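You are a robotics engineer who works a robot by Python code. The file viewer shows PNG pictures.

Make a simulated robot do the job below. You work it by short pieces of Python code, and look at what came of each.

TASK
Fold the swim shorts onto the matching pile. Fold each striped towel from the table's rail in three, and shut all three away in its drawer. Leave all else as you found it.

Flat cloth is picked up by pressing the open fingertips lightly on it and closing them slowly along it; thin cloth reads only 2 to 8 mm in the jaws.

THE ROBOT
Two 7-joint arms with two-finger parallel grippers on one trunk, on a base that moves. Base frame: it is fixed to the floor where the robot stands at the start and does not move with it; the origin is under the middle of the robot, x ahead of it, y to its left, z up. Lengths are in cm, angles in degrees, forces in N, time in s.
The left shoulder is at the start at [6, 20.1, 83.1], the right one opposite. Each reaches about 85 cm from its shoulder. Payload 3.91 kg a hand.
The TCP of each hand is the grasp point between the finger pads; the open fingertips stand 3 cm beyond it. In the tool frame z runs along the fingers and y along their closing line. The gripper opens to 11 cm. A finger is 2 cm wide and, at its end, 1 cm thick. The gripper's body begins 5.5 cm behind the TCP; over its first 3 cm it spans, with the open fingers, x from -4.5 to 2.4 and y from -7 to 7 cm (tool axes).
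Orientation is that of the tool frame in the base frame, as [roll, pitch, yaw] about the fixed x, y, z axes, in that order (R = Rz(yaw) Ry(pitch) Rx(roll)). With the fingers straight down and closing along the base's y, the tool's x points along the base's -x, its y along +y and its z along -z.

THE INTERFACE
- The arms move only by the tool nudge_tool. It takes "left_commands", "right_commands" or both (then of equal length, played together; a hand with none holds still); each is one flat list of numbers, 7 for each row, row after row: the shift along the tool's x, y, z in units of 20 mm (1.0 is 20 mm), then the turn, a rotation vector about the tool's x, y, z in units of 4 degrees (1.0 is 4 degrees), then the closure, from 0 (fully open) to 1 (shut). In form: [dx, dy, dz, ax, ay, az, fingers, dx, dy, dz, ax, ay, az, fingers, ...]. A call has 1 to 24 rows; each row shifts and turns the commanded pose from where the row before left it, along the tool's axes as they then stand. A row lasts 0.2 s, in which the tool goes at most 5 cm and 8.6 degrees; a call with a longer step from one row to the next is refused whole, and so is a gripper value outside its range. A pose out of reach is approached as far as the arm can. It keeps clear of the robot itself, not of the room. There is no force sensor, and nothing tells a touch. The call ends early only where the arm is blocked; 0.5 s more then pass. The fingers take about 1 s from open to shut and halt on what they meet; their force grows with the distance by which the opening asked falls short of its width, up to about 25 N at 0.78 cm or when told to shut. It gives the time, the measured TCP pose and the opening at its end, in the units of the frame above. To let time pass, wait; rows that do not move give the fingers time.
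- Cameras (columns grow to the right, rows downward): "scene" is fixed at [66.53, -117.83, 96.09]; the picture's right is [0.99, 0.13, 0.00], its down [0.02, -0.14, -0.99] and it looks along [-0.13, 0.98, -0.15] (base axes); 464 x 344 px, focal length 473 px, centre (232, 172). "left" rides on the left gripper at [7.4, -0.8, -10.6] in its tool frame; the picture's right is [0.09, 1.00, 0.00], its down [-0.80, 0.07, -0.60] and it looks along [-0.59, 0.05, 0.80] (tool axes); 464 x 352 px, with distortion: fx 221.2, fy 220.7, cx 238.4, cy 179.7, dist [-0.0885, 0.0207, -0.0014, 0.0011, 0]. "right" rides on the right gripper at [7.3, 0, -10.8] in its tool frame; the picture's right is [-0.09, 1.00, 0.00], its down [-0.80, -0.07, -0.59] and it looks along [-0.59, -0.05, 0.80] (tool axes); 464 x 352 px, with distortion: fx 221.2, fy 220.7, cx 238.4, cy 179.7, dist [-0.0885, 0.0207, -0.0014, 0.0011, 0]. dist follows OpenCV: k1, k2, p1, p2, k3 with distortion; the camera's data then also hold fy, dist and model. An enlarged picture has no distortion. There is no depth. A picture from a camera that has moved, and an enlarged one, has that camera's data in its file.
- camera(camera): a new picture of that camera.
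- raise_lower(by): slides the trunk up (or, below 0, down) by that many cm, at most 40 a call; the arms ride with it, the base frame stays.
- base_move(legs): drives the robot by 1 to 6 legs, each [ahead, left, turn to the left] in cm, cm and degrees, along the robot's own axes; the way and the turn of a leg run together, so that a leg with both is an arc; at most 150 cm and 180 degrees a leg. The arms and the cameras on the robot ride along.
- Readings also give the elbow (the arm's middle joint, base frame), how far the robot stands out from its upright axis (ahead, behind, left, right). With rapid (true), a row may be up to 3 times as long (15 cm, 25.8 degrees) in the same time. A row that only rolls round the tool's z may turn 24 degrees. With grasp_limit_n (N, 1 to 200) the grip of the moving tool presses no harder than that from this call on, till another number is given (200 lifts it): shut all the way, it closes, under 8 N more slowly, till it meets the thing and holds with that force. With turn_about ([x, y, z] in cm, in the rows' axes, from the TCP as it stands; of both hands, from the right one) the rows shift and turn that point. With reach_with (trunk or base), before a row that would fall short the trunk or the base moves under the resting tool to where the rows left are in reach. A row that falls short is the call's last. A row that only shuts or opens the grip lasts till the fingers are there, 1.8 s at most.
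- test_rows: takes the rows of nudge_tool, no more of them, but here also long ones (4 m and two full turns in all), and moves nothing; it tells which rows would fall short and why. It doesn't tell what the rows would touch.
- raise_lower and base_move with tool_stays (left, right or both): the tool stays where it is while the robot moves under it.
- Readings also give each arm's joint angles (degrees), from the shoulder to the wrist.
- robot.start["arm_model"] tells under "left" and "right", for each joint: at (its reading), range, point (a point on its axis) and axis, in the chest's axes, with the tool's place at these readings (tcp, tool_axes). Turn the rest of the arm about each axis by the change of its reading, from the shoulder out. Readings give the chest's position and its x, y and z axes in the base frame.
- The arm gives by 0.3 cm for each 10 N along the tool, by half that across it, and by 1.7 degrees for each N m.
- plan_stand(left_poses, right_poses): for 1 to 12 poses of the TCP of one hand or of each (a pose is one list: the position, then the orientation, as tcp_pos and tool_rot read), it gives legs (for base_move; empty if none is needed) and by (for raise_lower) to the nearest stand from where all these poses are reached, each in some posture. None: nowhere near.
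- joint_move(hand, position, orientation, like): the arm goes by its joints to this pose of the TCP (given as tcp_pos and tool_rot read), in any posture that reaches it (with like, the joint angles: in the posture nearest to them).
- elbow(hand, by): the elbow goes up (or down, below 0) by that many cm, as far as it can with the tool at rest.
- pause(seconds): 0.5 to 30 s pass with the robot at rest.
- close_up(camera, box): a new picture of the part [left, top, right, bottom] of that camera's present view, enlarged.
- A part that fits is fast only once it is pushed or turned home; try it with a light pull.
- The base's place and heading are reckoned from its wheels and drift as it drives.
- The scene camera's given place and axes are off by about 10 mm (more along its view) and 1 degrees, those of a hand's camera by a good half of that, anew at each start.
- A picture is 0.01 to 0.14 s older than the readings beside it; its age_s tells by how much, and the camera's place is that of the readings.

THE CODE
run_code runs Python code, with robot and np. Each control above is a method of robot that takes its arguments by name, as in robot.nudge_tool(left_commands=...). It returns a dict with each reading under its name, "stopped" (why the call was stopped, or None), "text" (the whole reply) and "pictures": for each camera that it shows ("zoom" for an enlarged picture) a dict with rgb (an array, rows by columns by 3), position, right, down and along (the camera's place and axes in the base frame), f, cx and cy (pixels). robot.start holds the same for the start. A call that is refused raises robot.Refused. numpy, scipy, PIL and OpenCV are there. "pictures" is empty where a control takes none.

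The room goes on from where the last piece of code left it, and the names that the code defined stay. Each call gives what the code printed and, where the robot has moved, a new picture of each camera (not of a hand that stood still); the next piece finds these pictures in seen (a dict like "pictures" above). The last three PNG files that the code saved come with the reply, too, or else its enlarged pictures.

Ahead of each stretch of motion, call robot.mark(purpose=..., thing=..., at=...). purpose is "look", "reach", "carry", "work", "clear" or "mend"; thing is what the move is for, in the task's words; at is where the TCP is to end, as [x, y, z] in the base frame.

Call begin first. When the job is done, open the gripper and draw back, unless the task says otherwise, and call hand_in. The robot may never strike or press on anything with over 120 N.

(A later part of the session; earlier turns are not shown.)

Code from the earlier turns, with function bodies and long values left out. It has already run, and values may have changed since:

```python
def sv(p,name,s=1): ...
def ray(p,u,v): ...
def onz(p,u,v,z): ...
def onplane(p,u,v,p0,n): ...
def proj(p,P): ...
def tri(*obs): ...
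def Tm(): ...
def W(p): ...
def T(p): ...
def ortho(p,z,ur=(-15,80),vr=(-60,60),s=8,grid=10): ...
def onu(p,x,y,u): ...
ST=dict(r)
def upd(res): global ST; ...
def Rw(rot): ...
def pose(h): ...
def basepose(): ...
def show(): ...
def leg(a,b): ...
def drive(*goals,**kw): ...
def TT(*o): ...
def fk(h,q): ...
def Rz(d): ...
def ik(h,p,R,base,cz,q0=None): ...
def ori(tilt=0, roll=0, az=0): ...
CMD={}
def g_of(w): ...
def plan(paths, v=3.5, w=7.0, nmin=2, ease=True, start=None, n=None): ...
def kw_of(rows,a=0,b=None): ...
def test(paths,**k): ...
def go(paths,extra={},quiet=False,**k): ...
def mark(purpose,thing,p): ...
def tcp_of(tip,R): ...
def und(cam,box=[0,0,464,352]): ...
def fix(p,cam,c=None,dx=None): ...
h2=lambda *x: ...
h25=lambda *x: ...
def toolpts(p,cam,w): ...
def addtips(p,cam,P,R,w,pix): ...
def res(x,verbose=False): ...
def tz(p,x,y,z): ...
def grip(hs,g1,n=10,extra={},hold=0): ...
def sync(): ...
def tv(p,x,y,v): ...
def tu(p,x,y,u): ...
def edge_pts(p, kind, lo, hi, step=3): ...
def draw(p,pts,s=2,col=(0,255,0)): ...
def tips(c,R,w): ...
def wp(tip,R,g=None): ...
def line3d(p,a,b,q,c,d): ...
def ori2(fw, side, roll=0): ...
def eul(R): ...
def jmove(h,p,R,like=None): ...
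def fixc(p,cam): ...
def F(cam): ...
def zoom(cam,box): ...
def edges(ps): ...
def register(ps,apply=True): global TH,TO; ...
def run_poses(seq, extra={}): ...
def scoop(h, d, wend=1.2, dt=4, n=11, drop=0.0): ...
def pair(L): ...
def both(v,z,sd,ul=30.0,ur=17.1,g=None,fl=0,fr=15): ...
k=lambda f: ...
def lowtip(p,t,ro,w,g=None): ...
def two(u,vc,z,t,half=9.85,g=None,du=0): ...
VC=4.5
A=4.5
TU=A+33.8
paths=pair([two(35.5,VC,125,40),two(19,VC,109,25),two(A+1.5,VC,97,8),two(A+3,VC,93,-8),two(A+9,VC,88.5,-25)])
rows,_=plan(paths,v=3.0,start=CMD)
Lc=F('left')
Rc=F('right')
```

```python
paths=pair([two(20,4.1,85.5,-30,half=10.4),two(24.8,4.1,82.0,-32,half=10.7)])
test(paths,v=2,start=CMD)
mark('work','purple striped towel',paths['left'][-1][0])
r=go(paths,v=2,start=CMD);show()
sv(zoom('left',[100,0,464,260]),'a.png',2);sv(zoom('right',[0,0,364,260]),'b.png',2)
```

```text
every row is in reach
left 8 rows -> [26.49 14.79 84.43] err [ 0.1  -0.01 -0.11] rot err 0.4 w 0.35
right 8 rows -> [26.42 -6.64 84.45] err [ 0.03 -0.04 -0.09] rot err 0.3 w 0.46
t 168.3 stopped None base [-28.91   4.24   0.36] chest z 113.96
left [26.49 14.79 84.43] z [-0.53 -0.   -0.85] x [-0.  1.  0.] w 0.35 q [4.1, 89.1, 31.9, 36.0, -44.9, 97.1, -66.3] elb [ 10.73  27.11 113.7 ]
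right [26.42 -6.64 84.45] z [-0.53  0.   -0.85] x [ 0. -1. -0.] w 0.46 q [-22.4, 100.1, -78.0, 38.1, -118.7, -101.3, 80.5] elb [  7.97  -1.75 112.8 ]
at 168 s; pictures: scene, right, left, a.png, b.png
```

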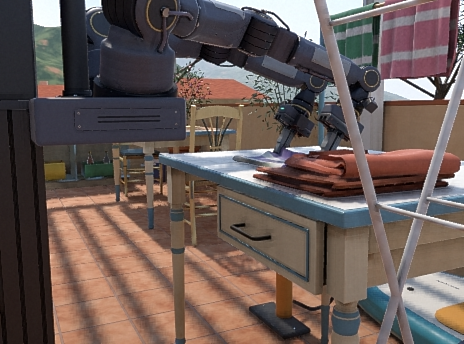

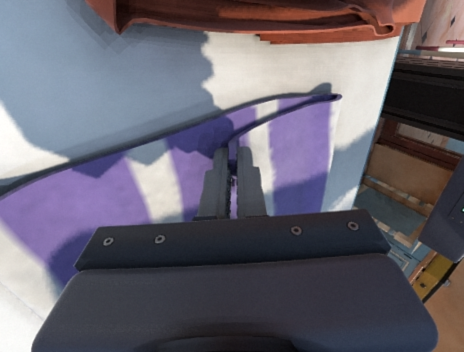

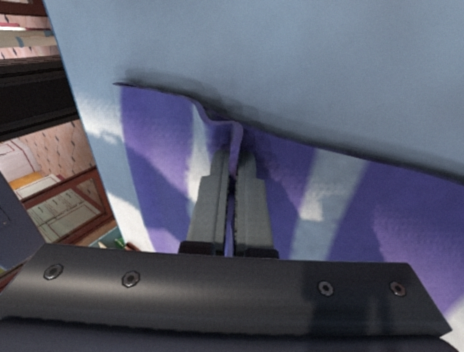

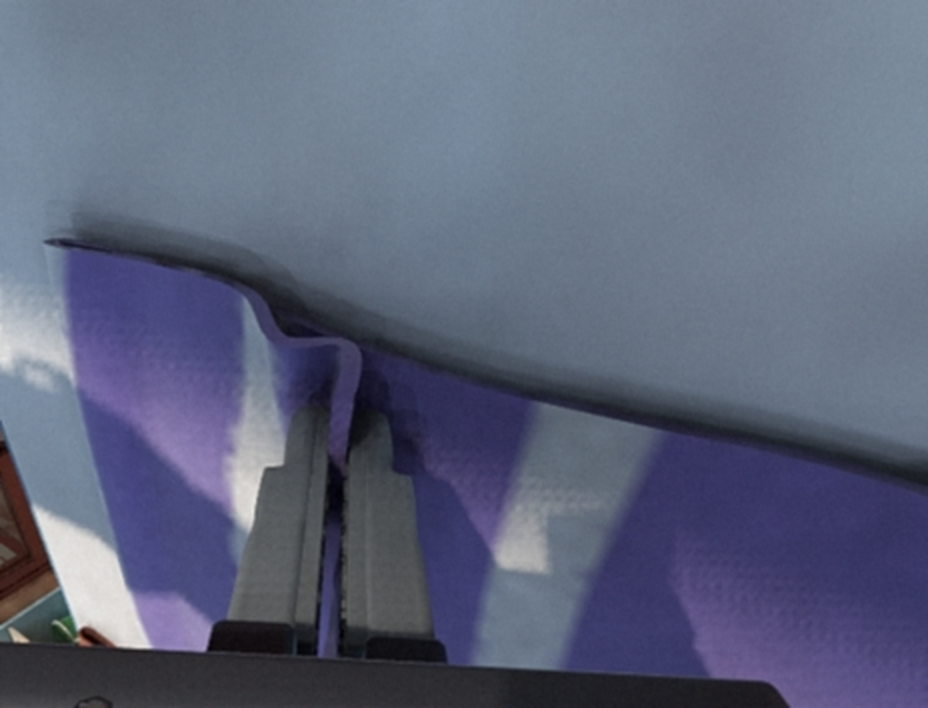

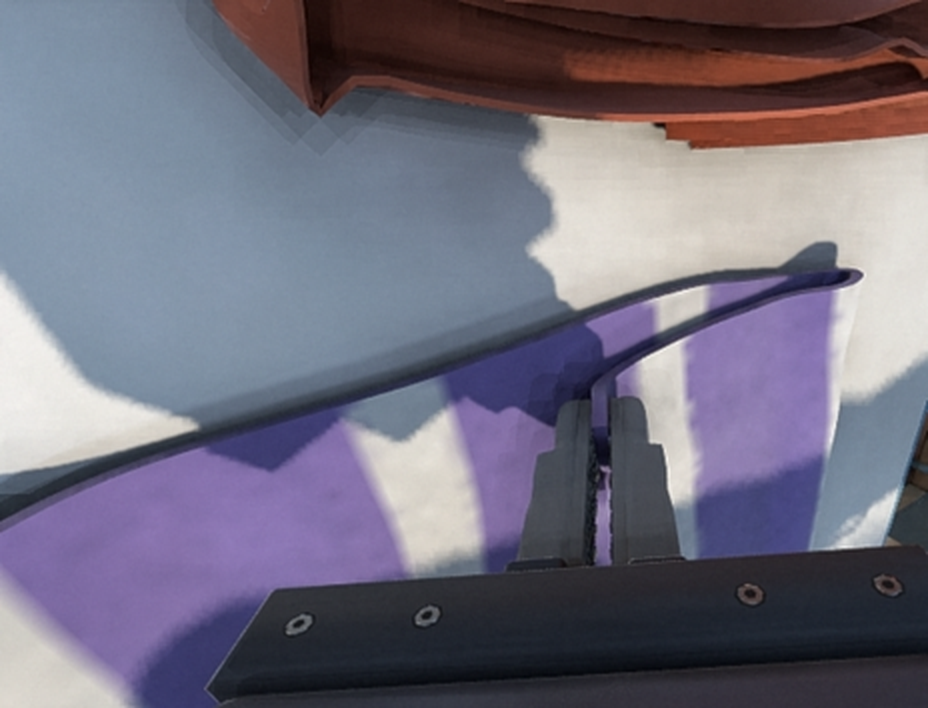

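```python
mark('clear','purple striped towel',[32,14.5,96])
r=grip(['left','right'],g_of(2.2),n=3)
paths=pair([two(27.6,4.1,84.2,-28,half=10.7),two(31,4.1,93,-6,half=10.2,g=g_of(6))])
r=go(paths,v=[1.5,3],start=CMD)
mark('reach','purple striped towel',[44,14.5,96])
r=drive([-17,4.2,0.3]);sync();show()
Lc=F('left');Rc=F('right')
sv(np.concatenate([ortho(Lc,80.2,ur=(5,55),vr=(-18,25),s=11,grid=5),ortho(Rc,80.2,ur=(5,55),vr=(-18,25),s=11,grid=5)],1),'a.png')
```

```text
left [26.48 14.8  84.46] w 2.16 t 170.3 None
right [26.31 -6.57 84.5 ] w 2.16 t 170.3 None
left 7 rows -> [31.34 14.31 95.9 ] err [ 0.03  0.01 -0.08] rot err 0.2 w 5.97
right 7 rows -> [31.32 -6.12 95.91] err [ 0.01 -0.02 -0.07] rot err 0.2 w 5.97
legs [[11.91, -0.11, -0.06]]
t 173.8 stopped None base [-16.67   4.2    0.56] chest z 113.9
left [43.49 14.46 95.86] z [-0.11 -0.   -0.99] x [-0.  1. -0.] w 5.97 q [4.3, 68.3, 34.7, 57.1, -51.0, 79.4, -56.5] elb [ 20.36  31.17 124.89]
right [43.5  -5.98 95.88] z [-0.11 -0.   -0.99] x [ 0. -1.  0.] w 5.97 q [-37.7, 88.2, -84.9, 58.5, -115.1, -85.6, 72.4] elb [ 16.16   3.39 122.  ]
at 174 s; pictures: scene, right, left, a.png
```

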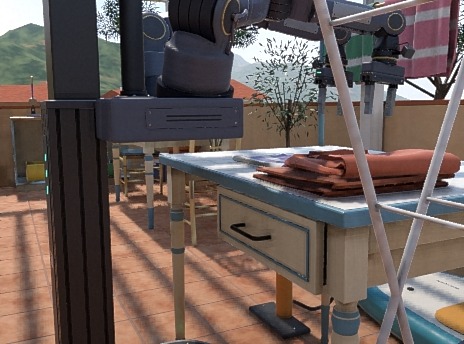

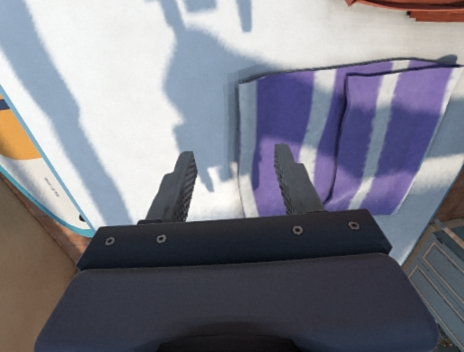

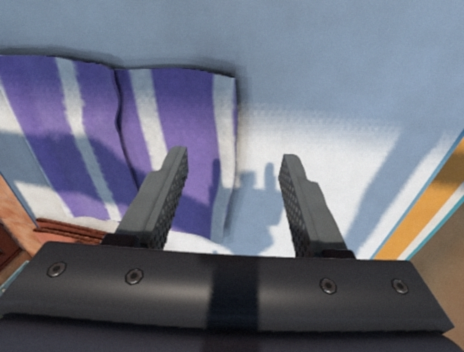

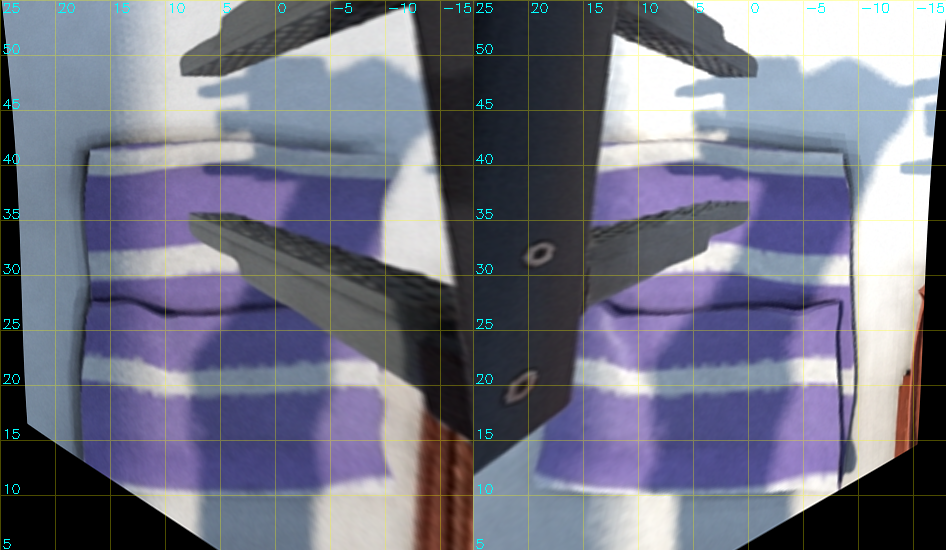

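```python
sv(zoom('left',[170,45,290,140]),'a.png',2);sv(zoom('right',[205,45,325,140]),'b.png',2)
```

```text
at 174 s; pictures: a.png, b.png
```

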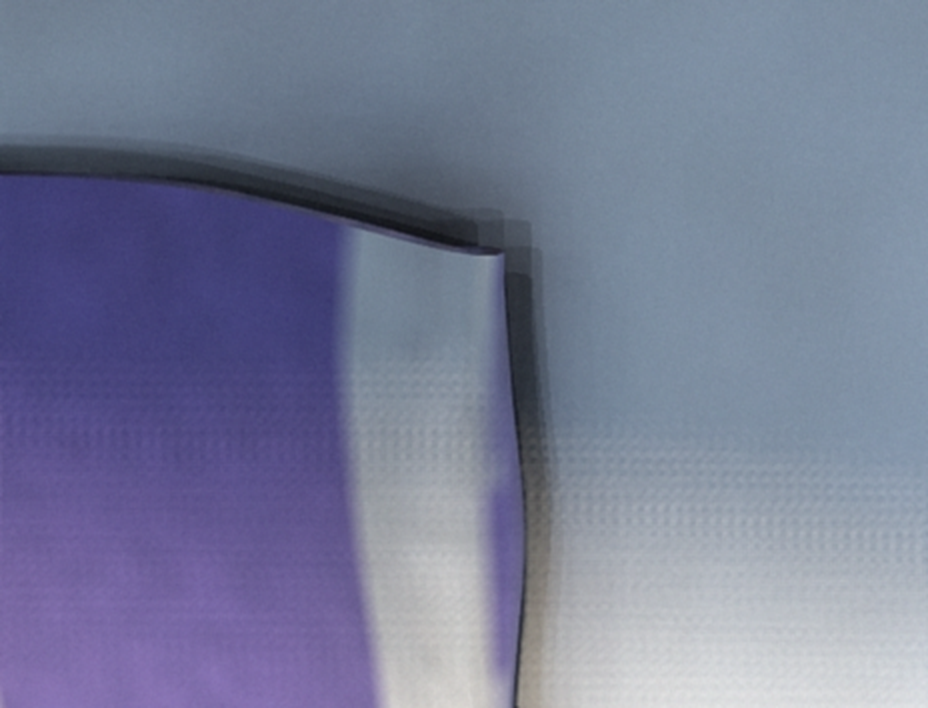

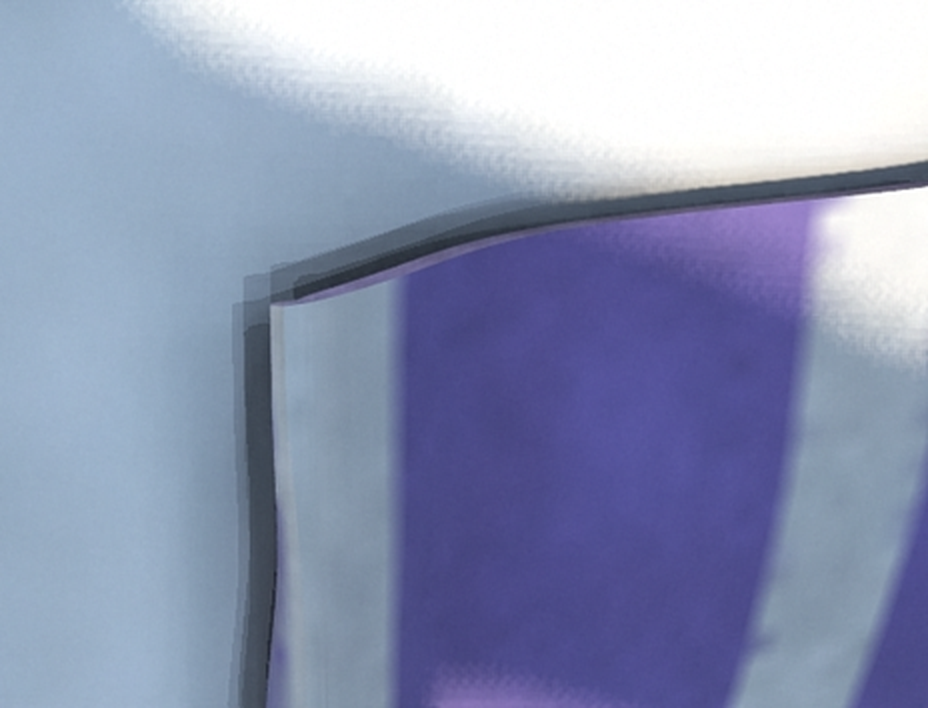

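```python
paths=pair([two(39.8,4.0,81.6,-4,half=10.5,g=g_of(5.0)),two(39.8,4.0,80.1,-4,half=10.5)])
mark('reach','purple striped towel',paths['left'][-1][0])
r=go(paths,v=[2.4,0.6],start=CMD)
sv(zoom('left',[130,60,330,212]),'a.png',2);sv(zoom('right',[140,60,340,212]),'b.png',2)
```

```text
left 9 rows -> [39.95 14.51 83.25] err [-0.06  0.01  0.16] rot err 0.2 w 4.94
right 9 rows -> [39.97 -6.46 83.27] err [-0.04  0.04  0.18] rot err 0.1 w 4.97
at 176 s; pictures: scene, right, left, a.png, b.png
```

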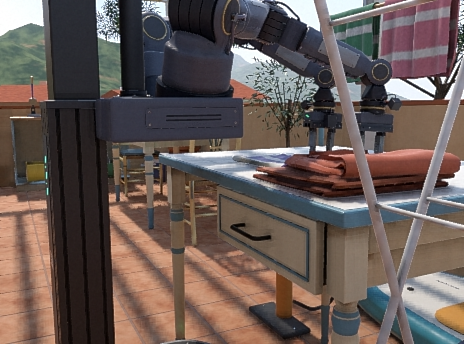

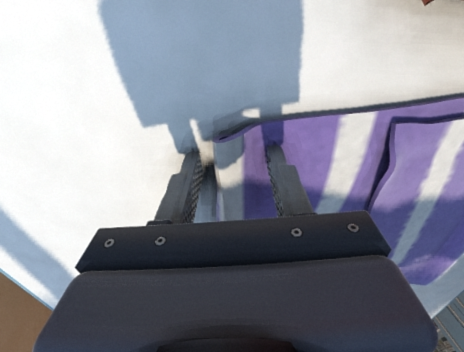

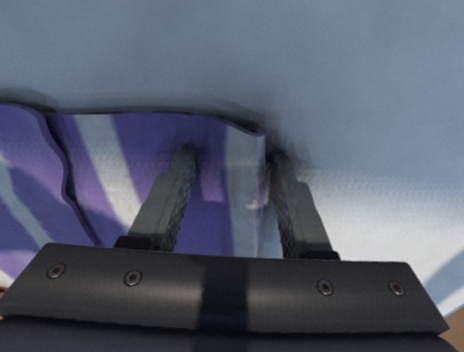

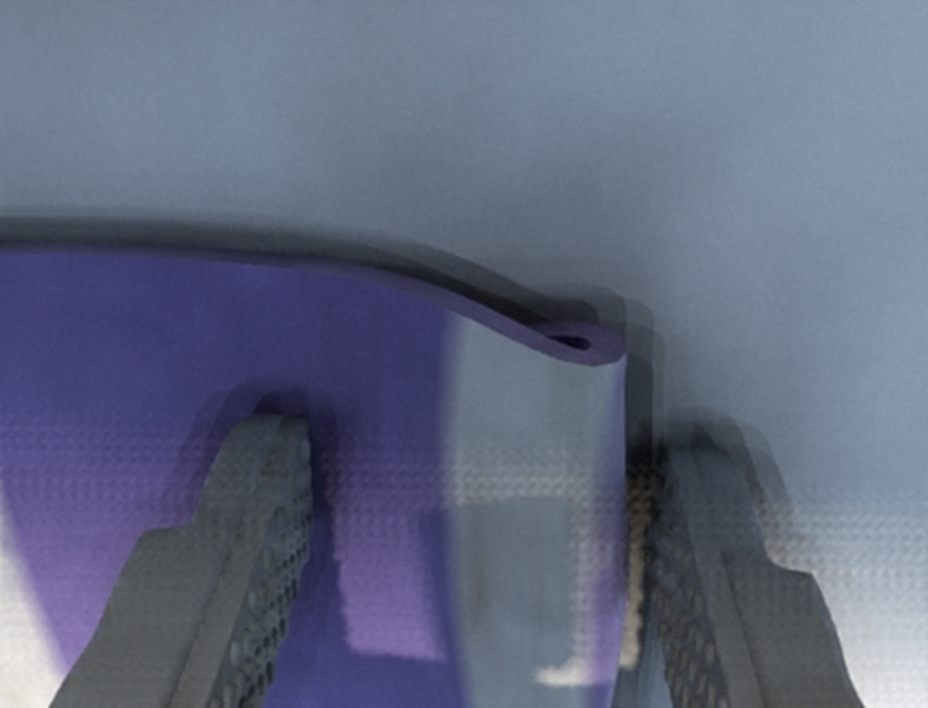

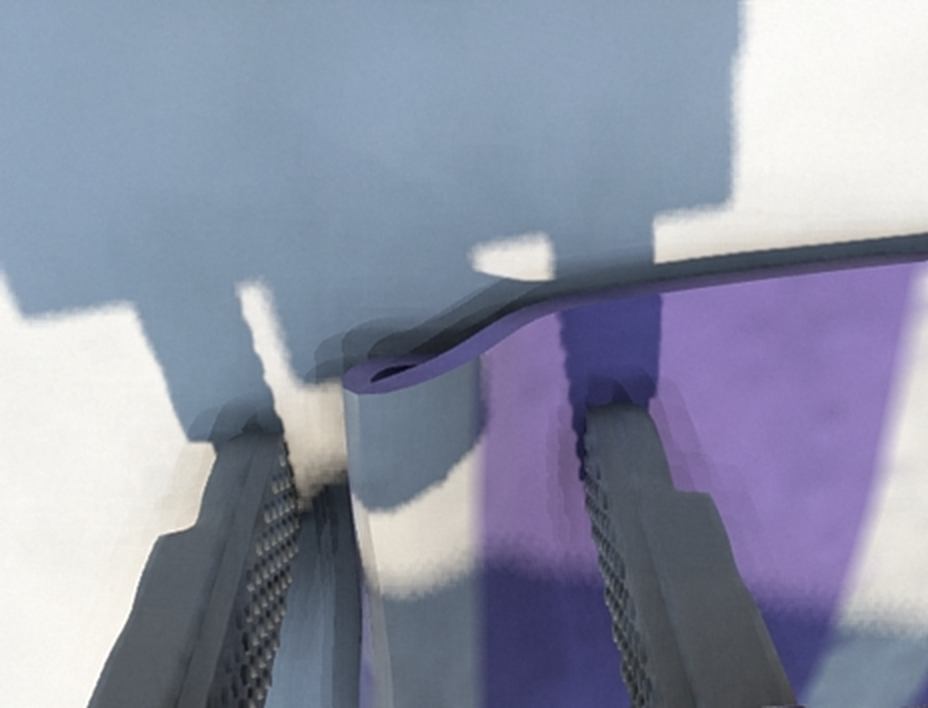

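```python
sq={h:scoop(h,[-1,0,0],wend=0.9,dt=2,n=9,drop=-0.08) for h in('left','right')}
mark('work','purple striped towel',sq['left'][-1][0])
r=run_poses(sq)
sv(zoom('left',[130,60,330,212]),'a.png',2);sv(zoom('right',[140,60,340,212]),'b.png',2)
```

```text
left [38.12 14.5  83.27] err [ 0.06 -0.    0.23] w 0.73 None
right [38.14 -6.45 83.28] err [0.08 0.05 0.24] w 0.84 None
at 178 s; pictures: scene, right, left, a.png, b.png
```

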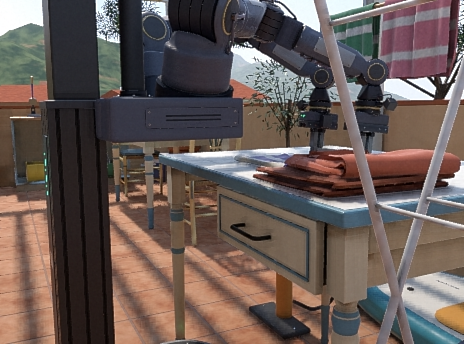

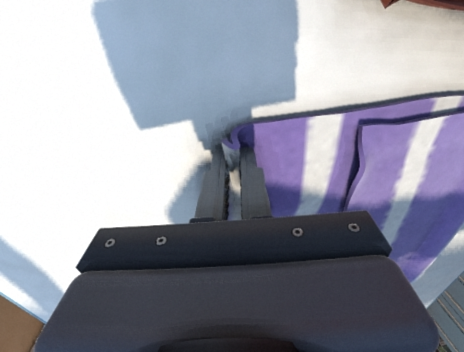

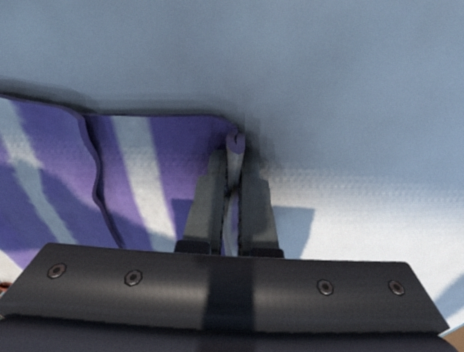

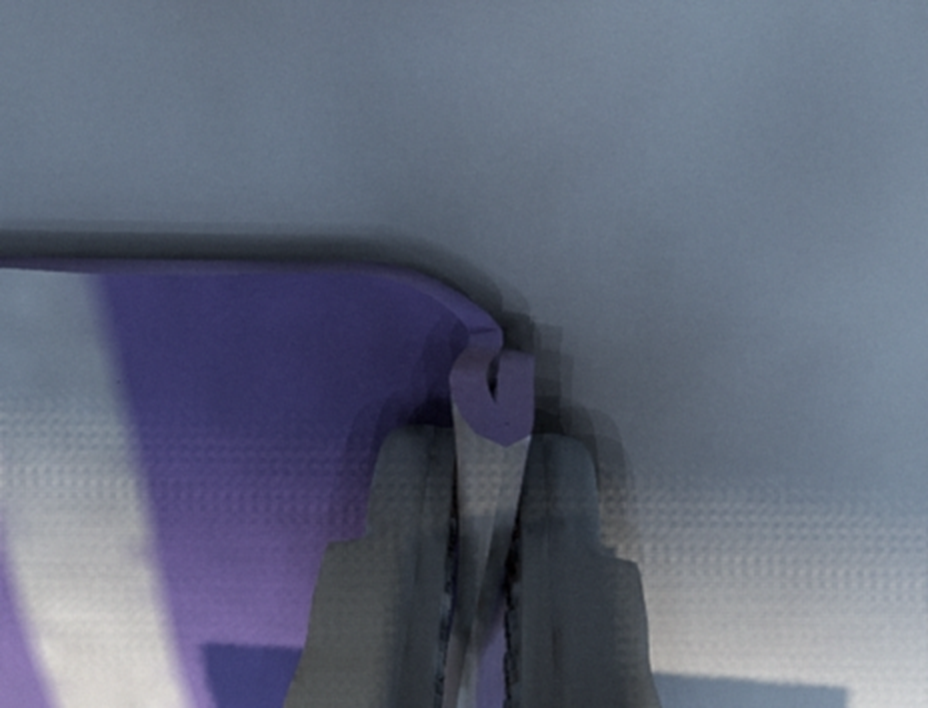

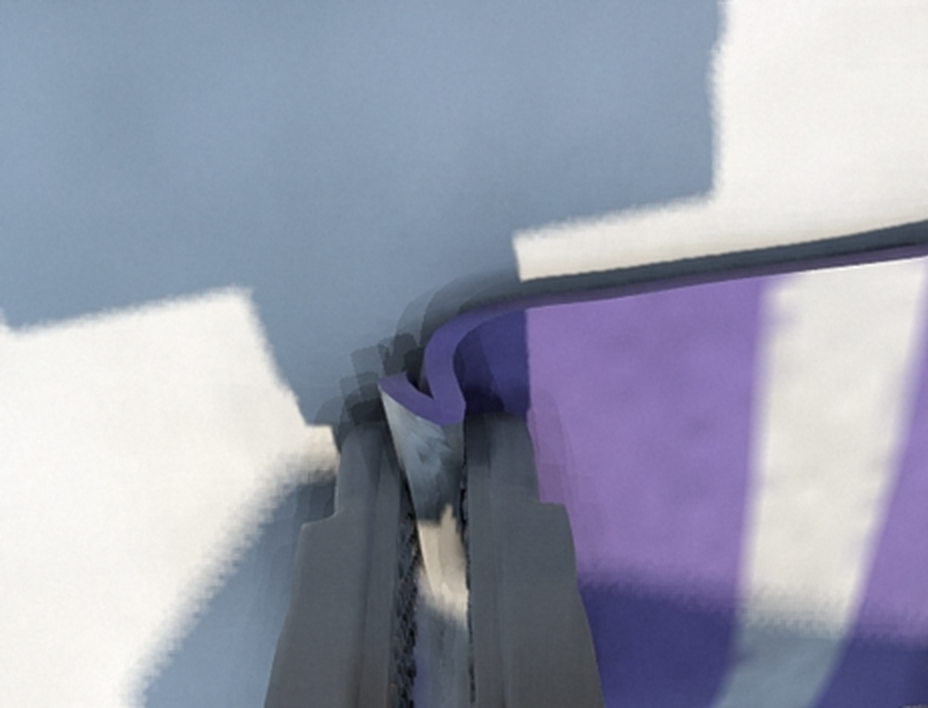

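```python
paths=pair([two(36.6,4.0,83.5,5,half=10.5),two(33.6,4.0,87.6,28,half=10.5)])
mark('work','purple striped towel',[17.4,14.5,84.5])
r=go(paths,v=2,start=CMD)
r=drive([-28.2,4.2,0.5]);sync();show()
paths=pair([two(19.4,4.0,82.4,46,half=10.5)])
test(paths,v=1.5,start=CMD)
```

```text
left 7 rows -> [32.11 14.48 90.25] err [-0.08 -0.02  0.  ] rot err 0.0 w 0.65
right 7 rows -> [32.18 -6.48 90.27] err [-0.01  0.02  0.02] rot err 0.2 w 0.73
legs [[-11.52, 0.11, -0.06]]
t 181.9 stopped None base [-28.51   4.13   0.56] chest z 113.94
left [20.65 14.48 90.1 ] z [ 0.47 -0.   -0.88] x [0. 1. 0.] w 0.65 q [-0.2, 52.1, 15.7, 114.7, -111.8, 35.9, 18.9] elb [  4.16  31.68 133.5 ]
right [20.62 -6.57 90.1 ] z [ 0.47 -0.   -0.88] x [-0. -1.  0.] w 0.73 q [-64.6, 91.3, -73.6, 115.9, -65.9, -44.2, 24.9] elb [ -7.93  13.19 123.7 ]
every row is in reach
at 182 s; pictures: scene, right, left
```

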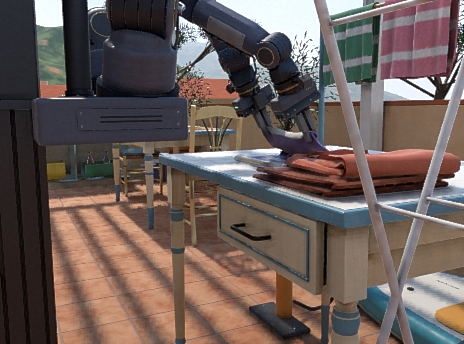

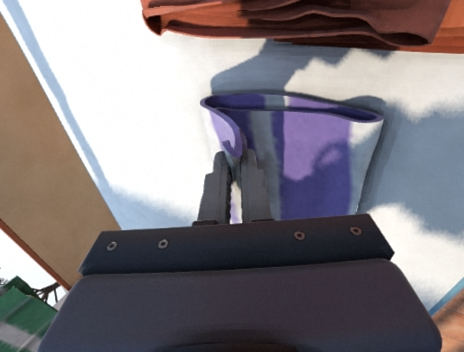

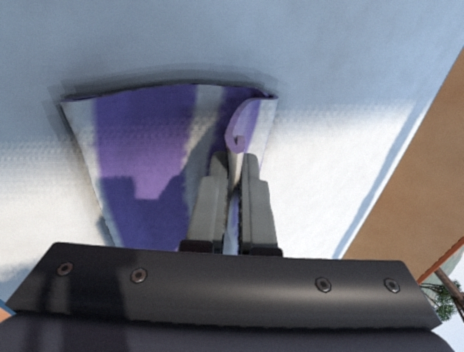

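```python
paths=pair([two(18.6,4.0,82.5,46,half=10.5)])
mark('work','purple striped towel',paths['left'][-1][0])
r=go(paths,v=1.5,w=4,start=CMD)
sv(zoom('right',[130,40,400,240]),'a.png',2)
mark('clear','purple striped towel',[15,14.5,96])
r=grip(['left','right'],g_of(3.2),n=4)
sv(zoom('right',[130,40,400,240]),'b.png',2);sv(zoom('left',[70,40,340,240]),'c.png',2)
```

```text
left 6 rows -> [16.33 14.41 84.77] err [-0.11 -0.09  0.19] rot err 0.4 w 0.65
right 6 rows -> [16.28 -6.57 84.71] err [-0.16 -0.07  0.13] rot err 0.2 w 0.7
left [16.35 14.44 84.74] w 3.13 t 188.1 None
right [16.36 -6.53 84.75] w 3.19 t 188.1 None
at 188 s; pictures: scene, right, left, a.png, b.png, c.png
```

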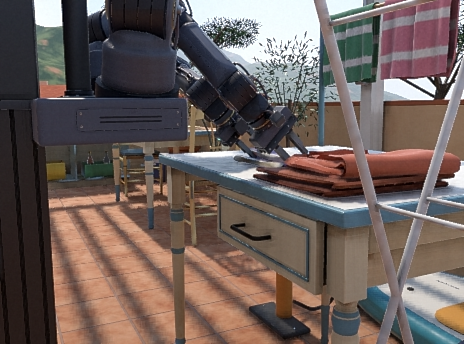

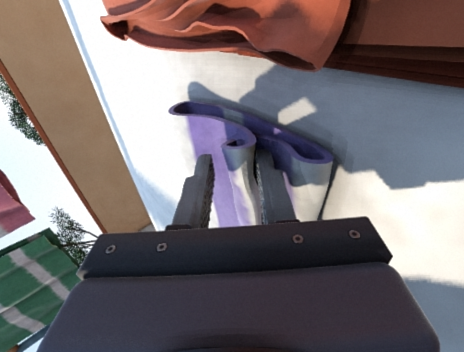

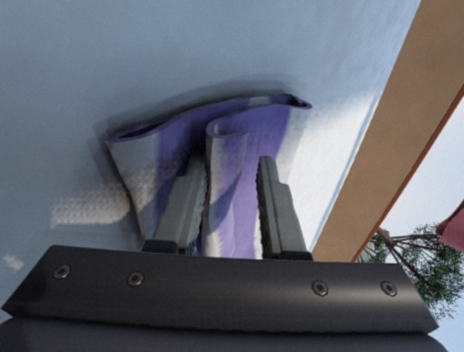

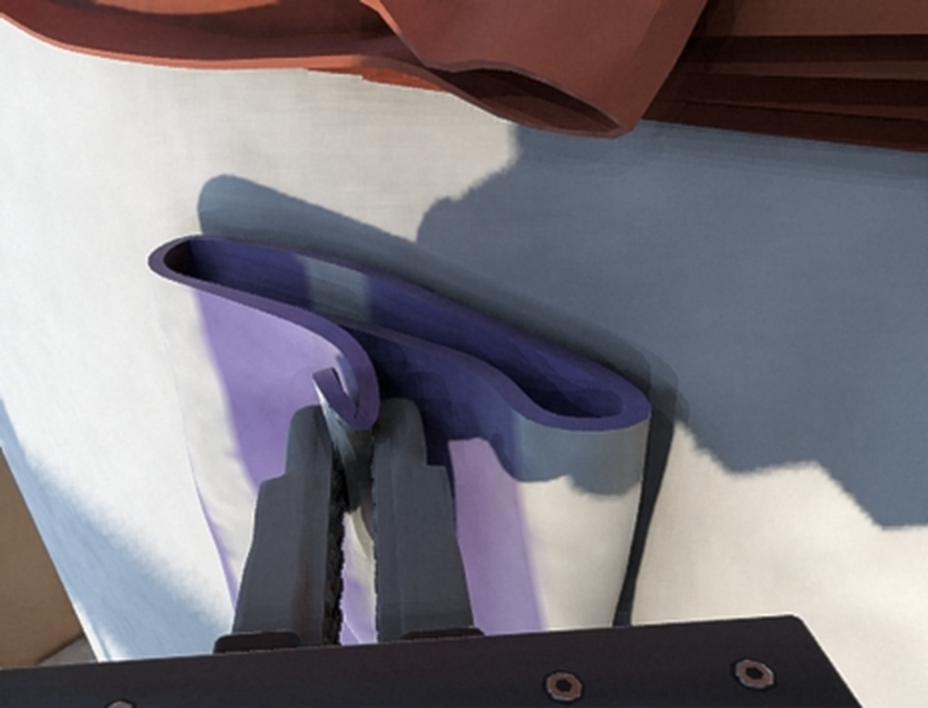

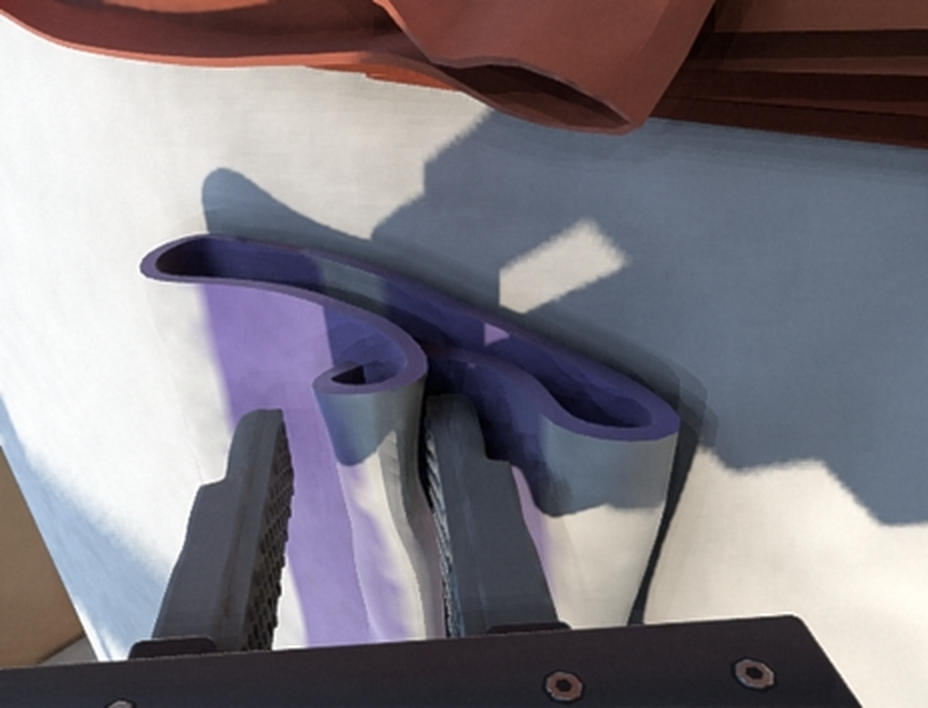

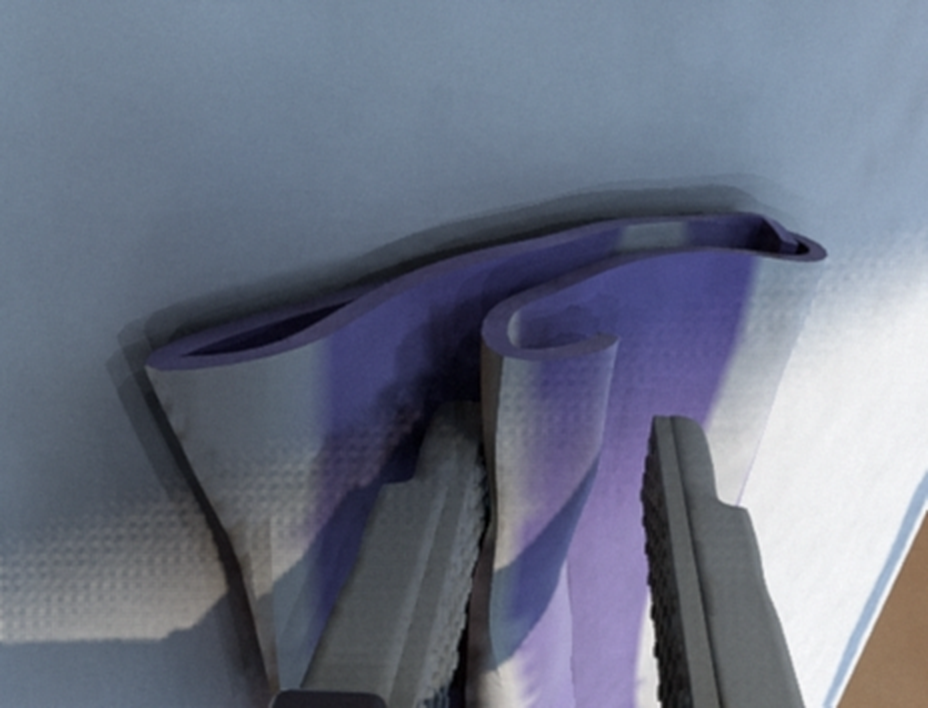

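```python
paths=pair([two(16.3,4.0,83.0,28,half=10.5),two(10,4.0,83.0,12,half=10.5),two(12,4.0,94,8,half=10.5)])
test(paths,v=[1.2,1.8,3],start=CMD)
mark('clear','purple striped towel',paths['left'][-1][0])
r=go(paths,v=[1.2,1.8,3],w=5,start=CMD);show()
Lc=F('left');Rc=F('right')
sv(np.concatenate([ortho(Lc,81,ur=(0,40),vr=(-18,25),s=11,grid=5),ortho(Rc,81,ur=(0,40),vr=(-18,25),s=11,grid=5)],1),'a.png')
sv(zoom('right',[60,20,330,220]),'b.png',2);sv(zoom('left',[160,20,430,220]),'c.png',2)
```

```text
every row is in reach
left 12 rows -> [11.53 14.44 97.11] err [-0.05 -0.06  0.14] rot err 0.2 w 3.16
right 12 rows -> [11.44 -6.5  97.03] err [-0.14  0.    0.06] rot err 0.0 w 3.21
t 191.7 stopped None base [-28.53   4.13   0.56] chest z 114.05
left [11.53 14.44 97.11] z [ 0.14  0.   -0.99] x [0. 1. 0.] w 3.16 q [34.4, 72.7, 77.1, 119.6, -91.4, 89.4, -8.5] elb [  3.99  45.22 117.3 ]
right [11.44 -6.5  97.03] z [ 0.14 -0.   -0.99] x [-0. -1.  0.] w 3.21 q [-16.6, 33.5, 1.1, 120.9, -45.6, 31.8, -33.0] elb [ -4.32 -20.36 142.4 ]
at 192 s; pictures: scene, right, left, a.png, b.png, c.png
```

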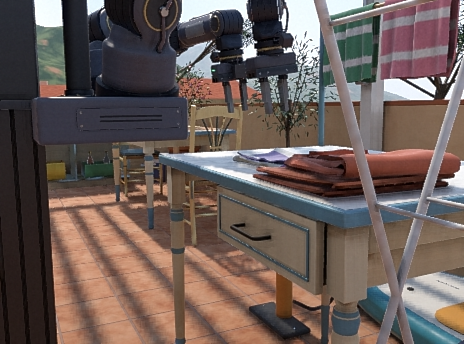

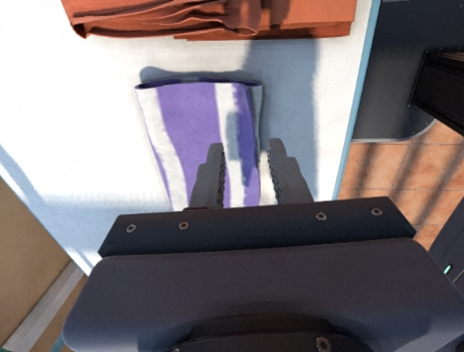

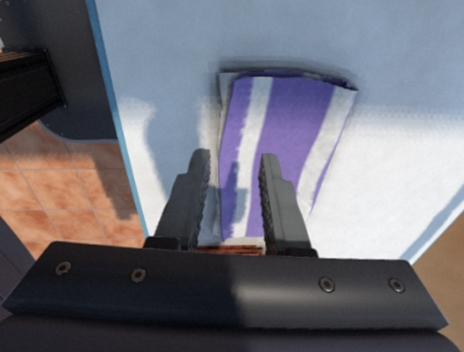

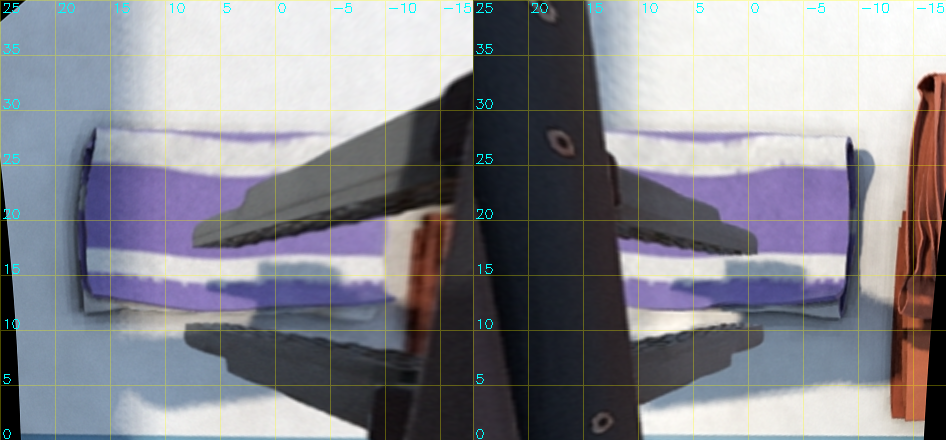

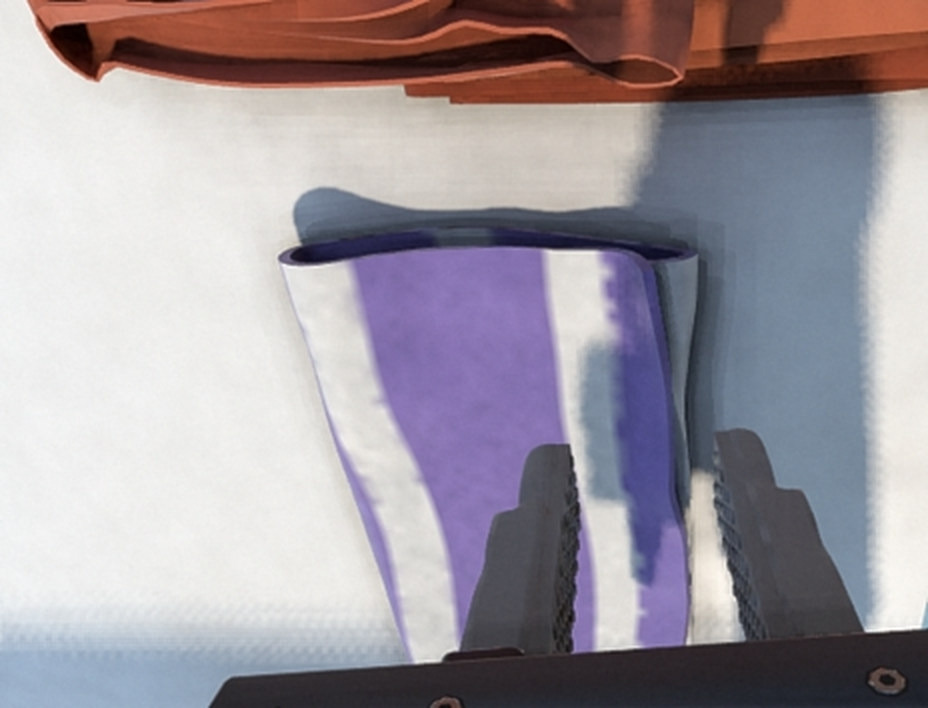

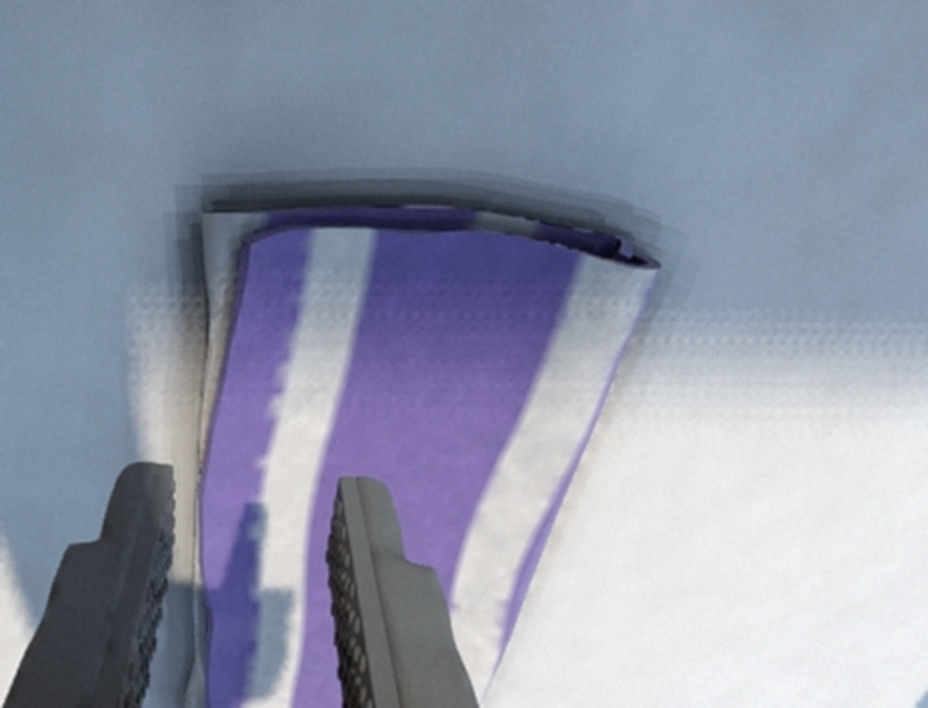

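```python
mark('reach','pink striped towel',[47,10,106])
r=drive([-12,2,0]);sync();show()
register([F('left'),F('right')],apply=False)
paths=pair([two(40,1,100,48,half=10.2),two(50,0.4,106,88,half=10.2,g=g_of(3.5))])
test(paths,start=CMD)
r=go(paths,start=CMD);show()
PL=zoom('left',[100,0,464,260]);PR=zoom('right',[0,0,364,260]);sv(PL,'a.png',2);sv(PR,'b.png',2)
```

```text
legs [[16.52, -2.21, -0.56]]
t 193.5 stopped None base [-12.03   1.8    0.06] chest z 114.05
left [28.22 12.02 97.09] z [ 0.14  0.   -0.99] x [0.01 1.   0.  ] w 3.16 q [34.4, 72.7, 77.1, 119.5, -91.4, 89.4, -8.5] elb [ 20.78  42.88 117.3 ]
right [28.02 -8.96 96.95] z [ 0.14 -0.   -0.99] x [-0.01 -1.   -0.  ] w 3.21 q [-16.5, 33.6, 1.1, 120.9, -45.6, 31.8, -33.0] elb [ 12.11 -22.7  142.3 ]
shift [0. 0. 0.]
every row is in reach
left 13 rows -> [ 46.9   10.57 106.21] err [-0.1  -0.03  0.11] rot err 0.2 w 3.46
right 13 rows -> [ 46.95  -9.83 106.26] err [-0.05 -0.03  0.16] rot err 0.3 w 3.51
t 198.2 stopped None base [-12.05   1.8    0.06] chest z 113.99
left [ 46.9   10.57 106.21] z [ 1.    0.   -0.03] x [-0.  1.  0.] w 3.46 q [-17.1, 53.7, -2.3, 115.4, -163.2, 77.2, 68.5] elb [ 20.16  21.6  135.6 ]
right [ 46.95  -9.83 106.26] z [ 1.    0.   -0.03] x [ 0. -1. -0.] w 3.51 q [-36.8, 57.7, -32.8, 117.6, -163.7, 71.1, 93.6] elb [ 17.07  -8.12 136.9 ]
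at 198 s; pictures: scene, right, left, a.png, b.png
```

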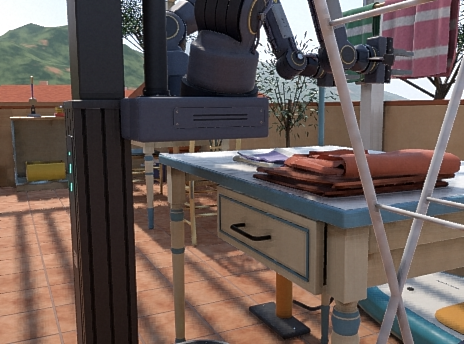

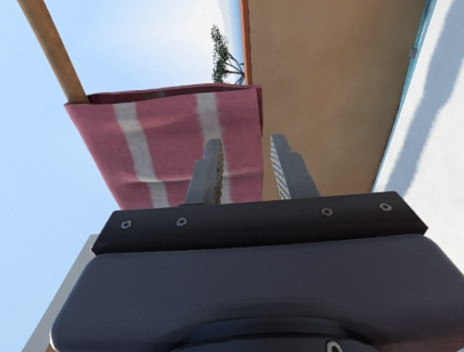

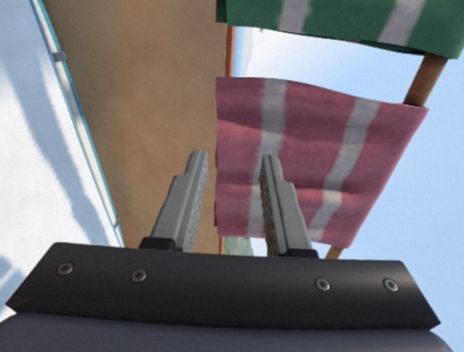

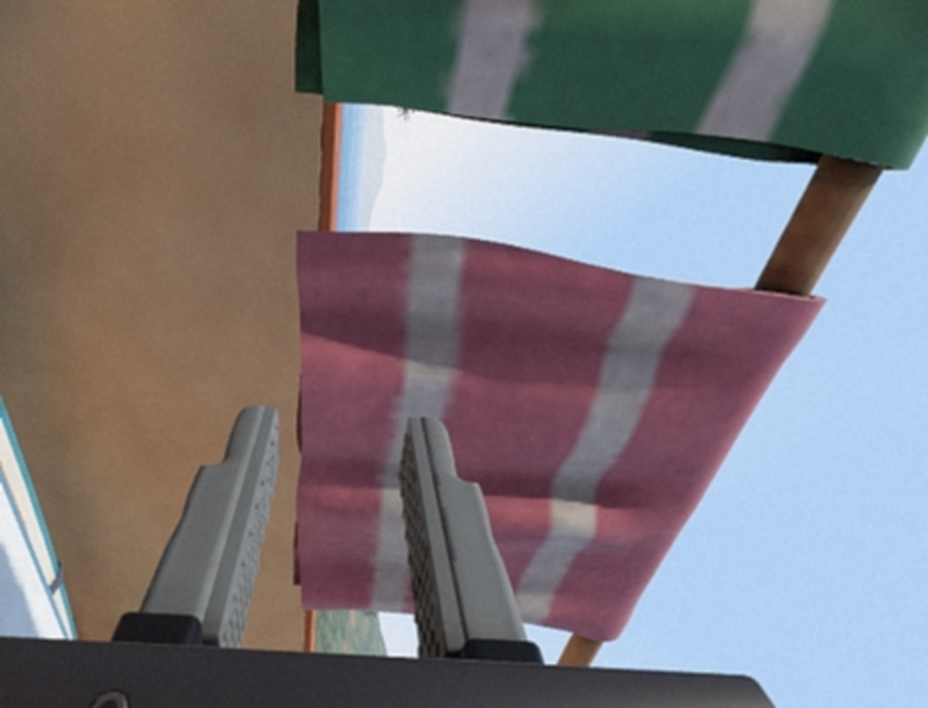

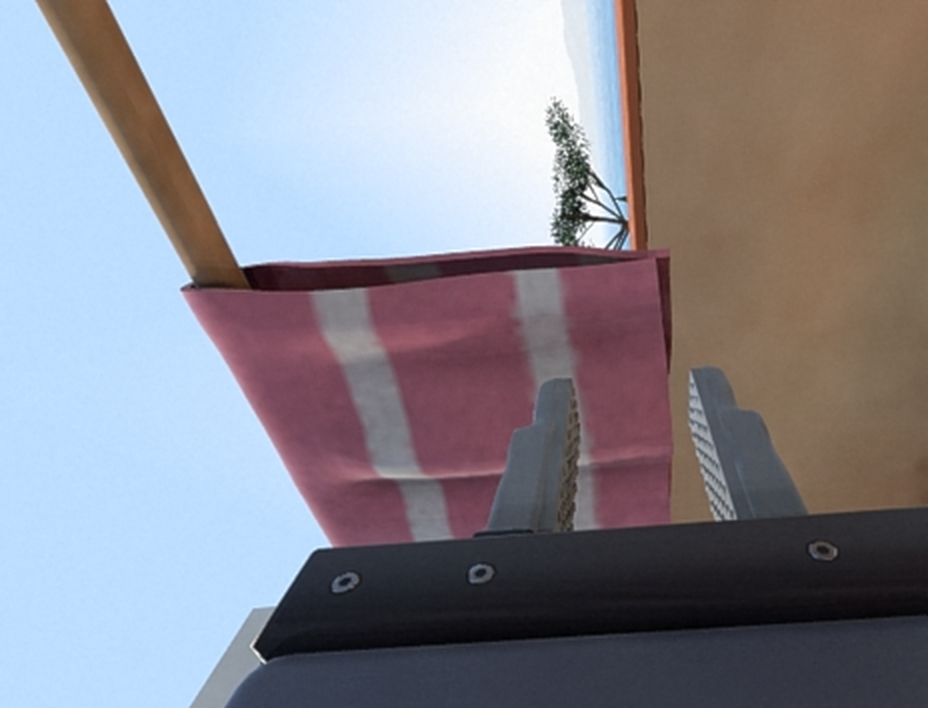

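```python
def tipcheck():
    for h in('left','right'):
        raw=robot.camera(camera=h)['pictures'][h];P,R=pose(h);Rb=Tm()@R
        print(h,'cam in tool',Rb.T@(raw['position']-W(P)),Rb.T@raw['along'],Rb.T@raw['right'])
        w=ST[h+'_gripper_width']/2
        print('   tips',proj(fix(raw,h),W([P+R@[0.92,y,2.95] for y in(-w,w)])).ravel())
tipcheck()
print('FR',TT((PL,304/2,609/2),(PR,656/2,258/2)),'topR',TT((PL,617/2,638/2),(PR,181/2,288/2)),'BR',TT((PL,295/2,583/2),(PR,669/2,250/2)))
paths=pair([two(57.5,0.4,103,120,half=10.2)])
test(paths,v=2.5,w=5.5,start=CMD)
```

```text
left cam in tool [  7.72  -0.6  -10.56] [-0.59  0.05  0.8 ] [ 0.09  1.   -0.  ]
   tips [207.69 150.88 262.74 154.47]
right cam in tool [  6.87  -0.17 -10.52] [-0.59 -0.05  0.8 ] [-0.08  1.    0.  ]
   tips [221.66 139.98 271.22 136.08]
FR (array([ 61.42, -11.25, 104.11]), [0.03, 0.03]) topR (array([ 61.69, -11.95, 126.83]), [0.1, 0.1]) BR (array([ 63.57, -11.04, 103.2 ]), [0.03, 0.03])
every row is in reach
at 198 s; pictures: scene
```

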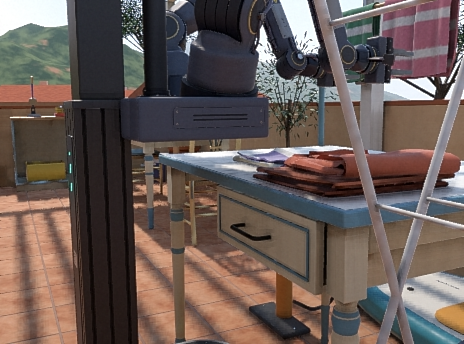

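```python
mark('reach','pink striped towel',paths['left'][-1][0])
r=go(paths,v=2.5,w=5.5,start=CMD);show()
PL2=zoom('left',[120,20,400,232]);PR2=zoom('right',[70,20,350,232]);sv(PL2,'a.png',2);sv(PR2,'b.png',2)
sv(zoom('scene',[380,30,464,110]),'c.png',2)
```

```text
left 7 rows -> [ 54.83  10.6  101.61] err [-0.07  0.    0.11] rot err 0.1 w 3.46
right 7 rows -> [ 54.79  -9.83 101.65] err [-0.12 -0.03  0.15] rot err 0.1 w 3.51
t 200.0 stopped None base [-12.05   1.8    0.06] chest z 114.15
left [ 54.83  10.6  101.61] z [ 0.87 -0.    0.5 ] x [0. 1. 0.] w 3.46 q [-23.5, 87.0, -27.3, 80.4, -158.7, 98.1, 90.6] elb [ 25.09  10.2  120.4 ]
right [ 54.79  -9.83 101.65] z [0.87 0.   0.5 ] x [ 0. -1.  0.] w 3.51 q [-30.4, 93.0, -44.4, 82.4, -145.4, 93.4, 105.8] elb [ 23.34  -1.35 118.4 ]
at 200 s; pictures: scene, right, left, a.png, b.png, c.png
```

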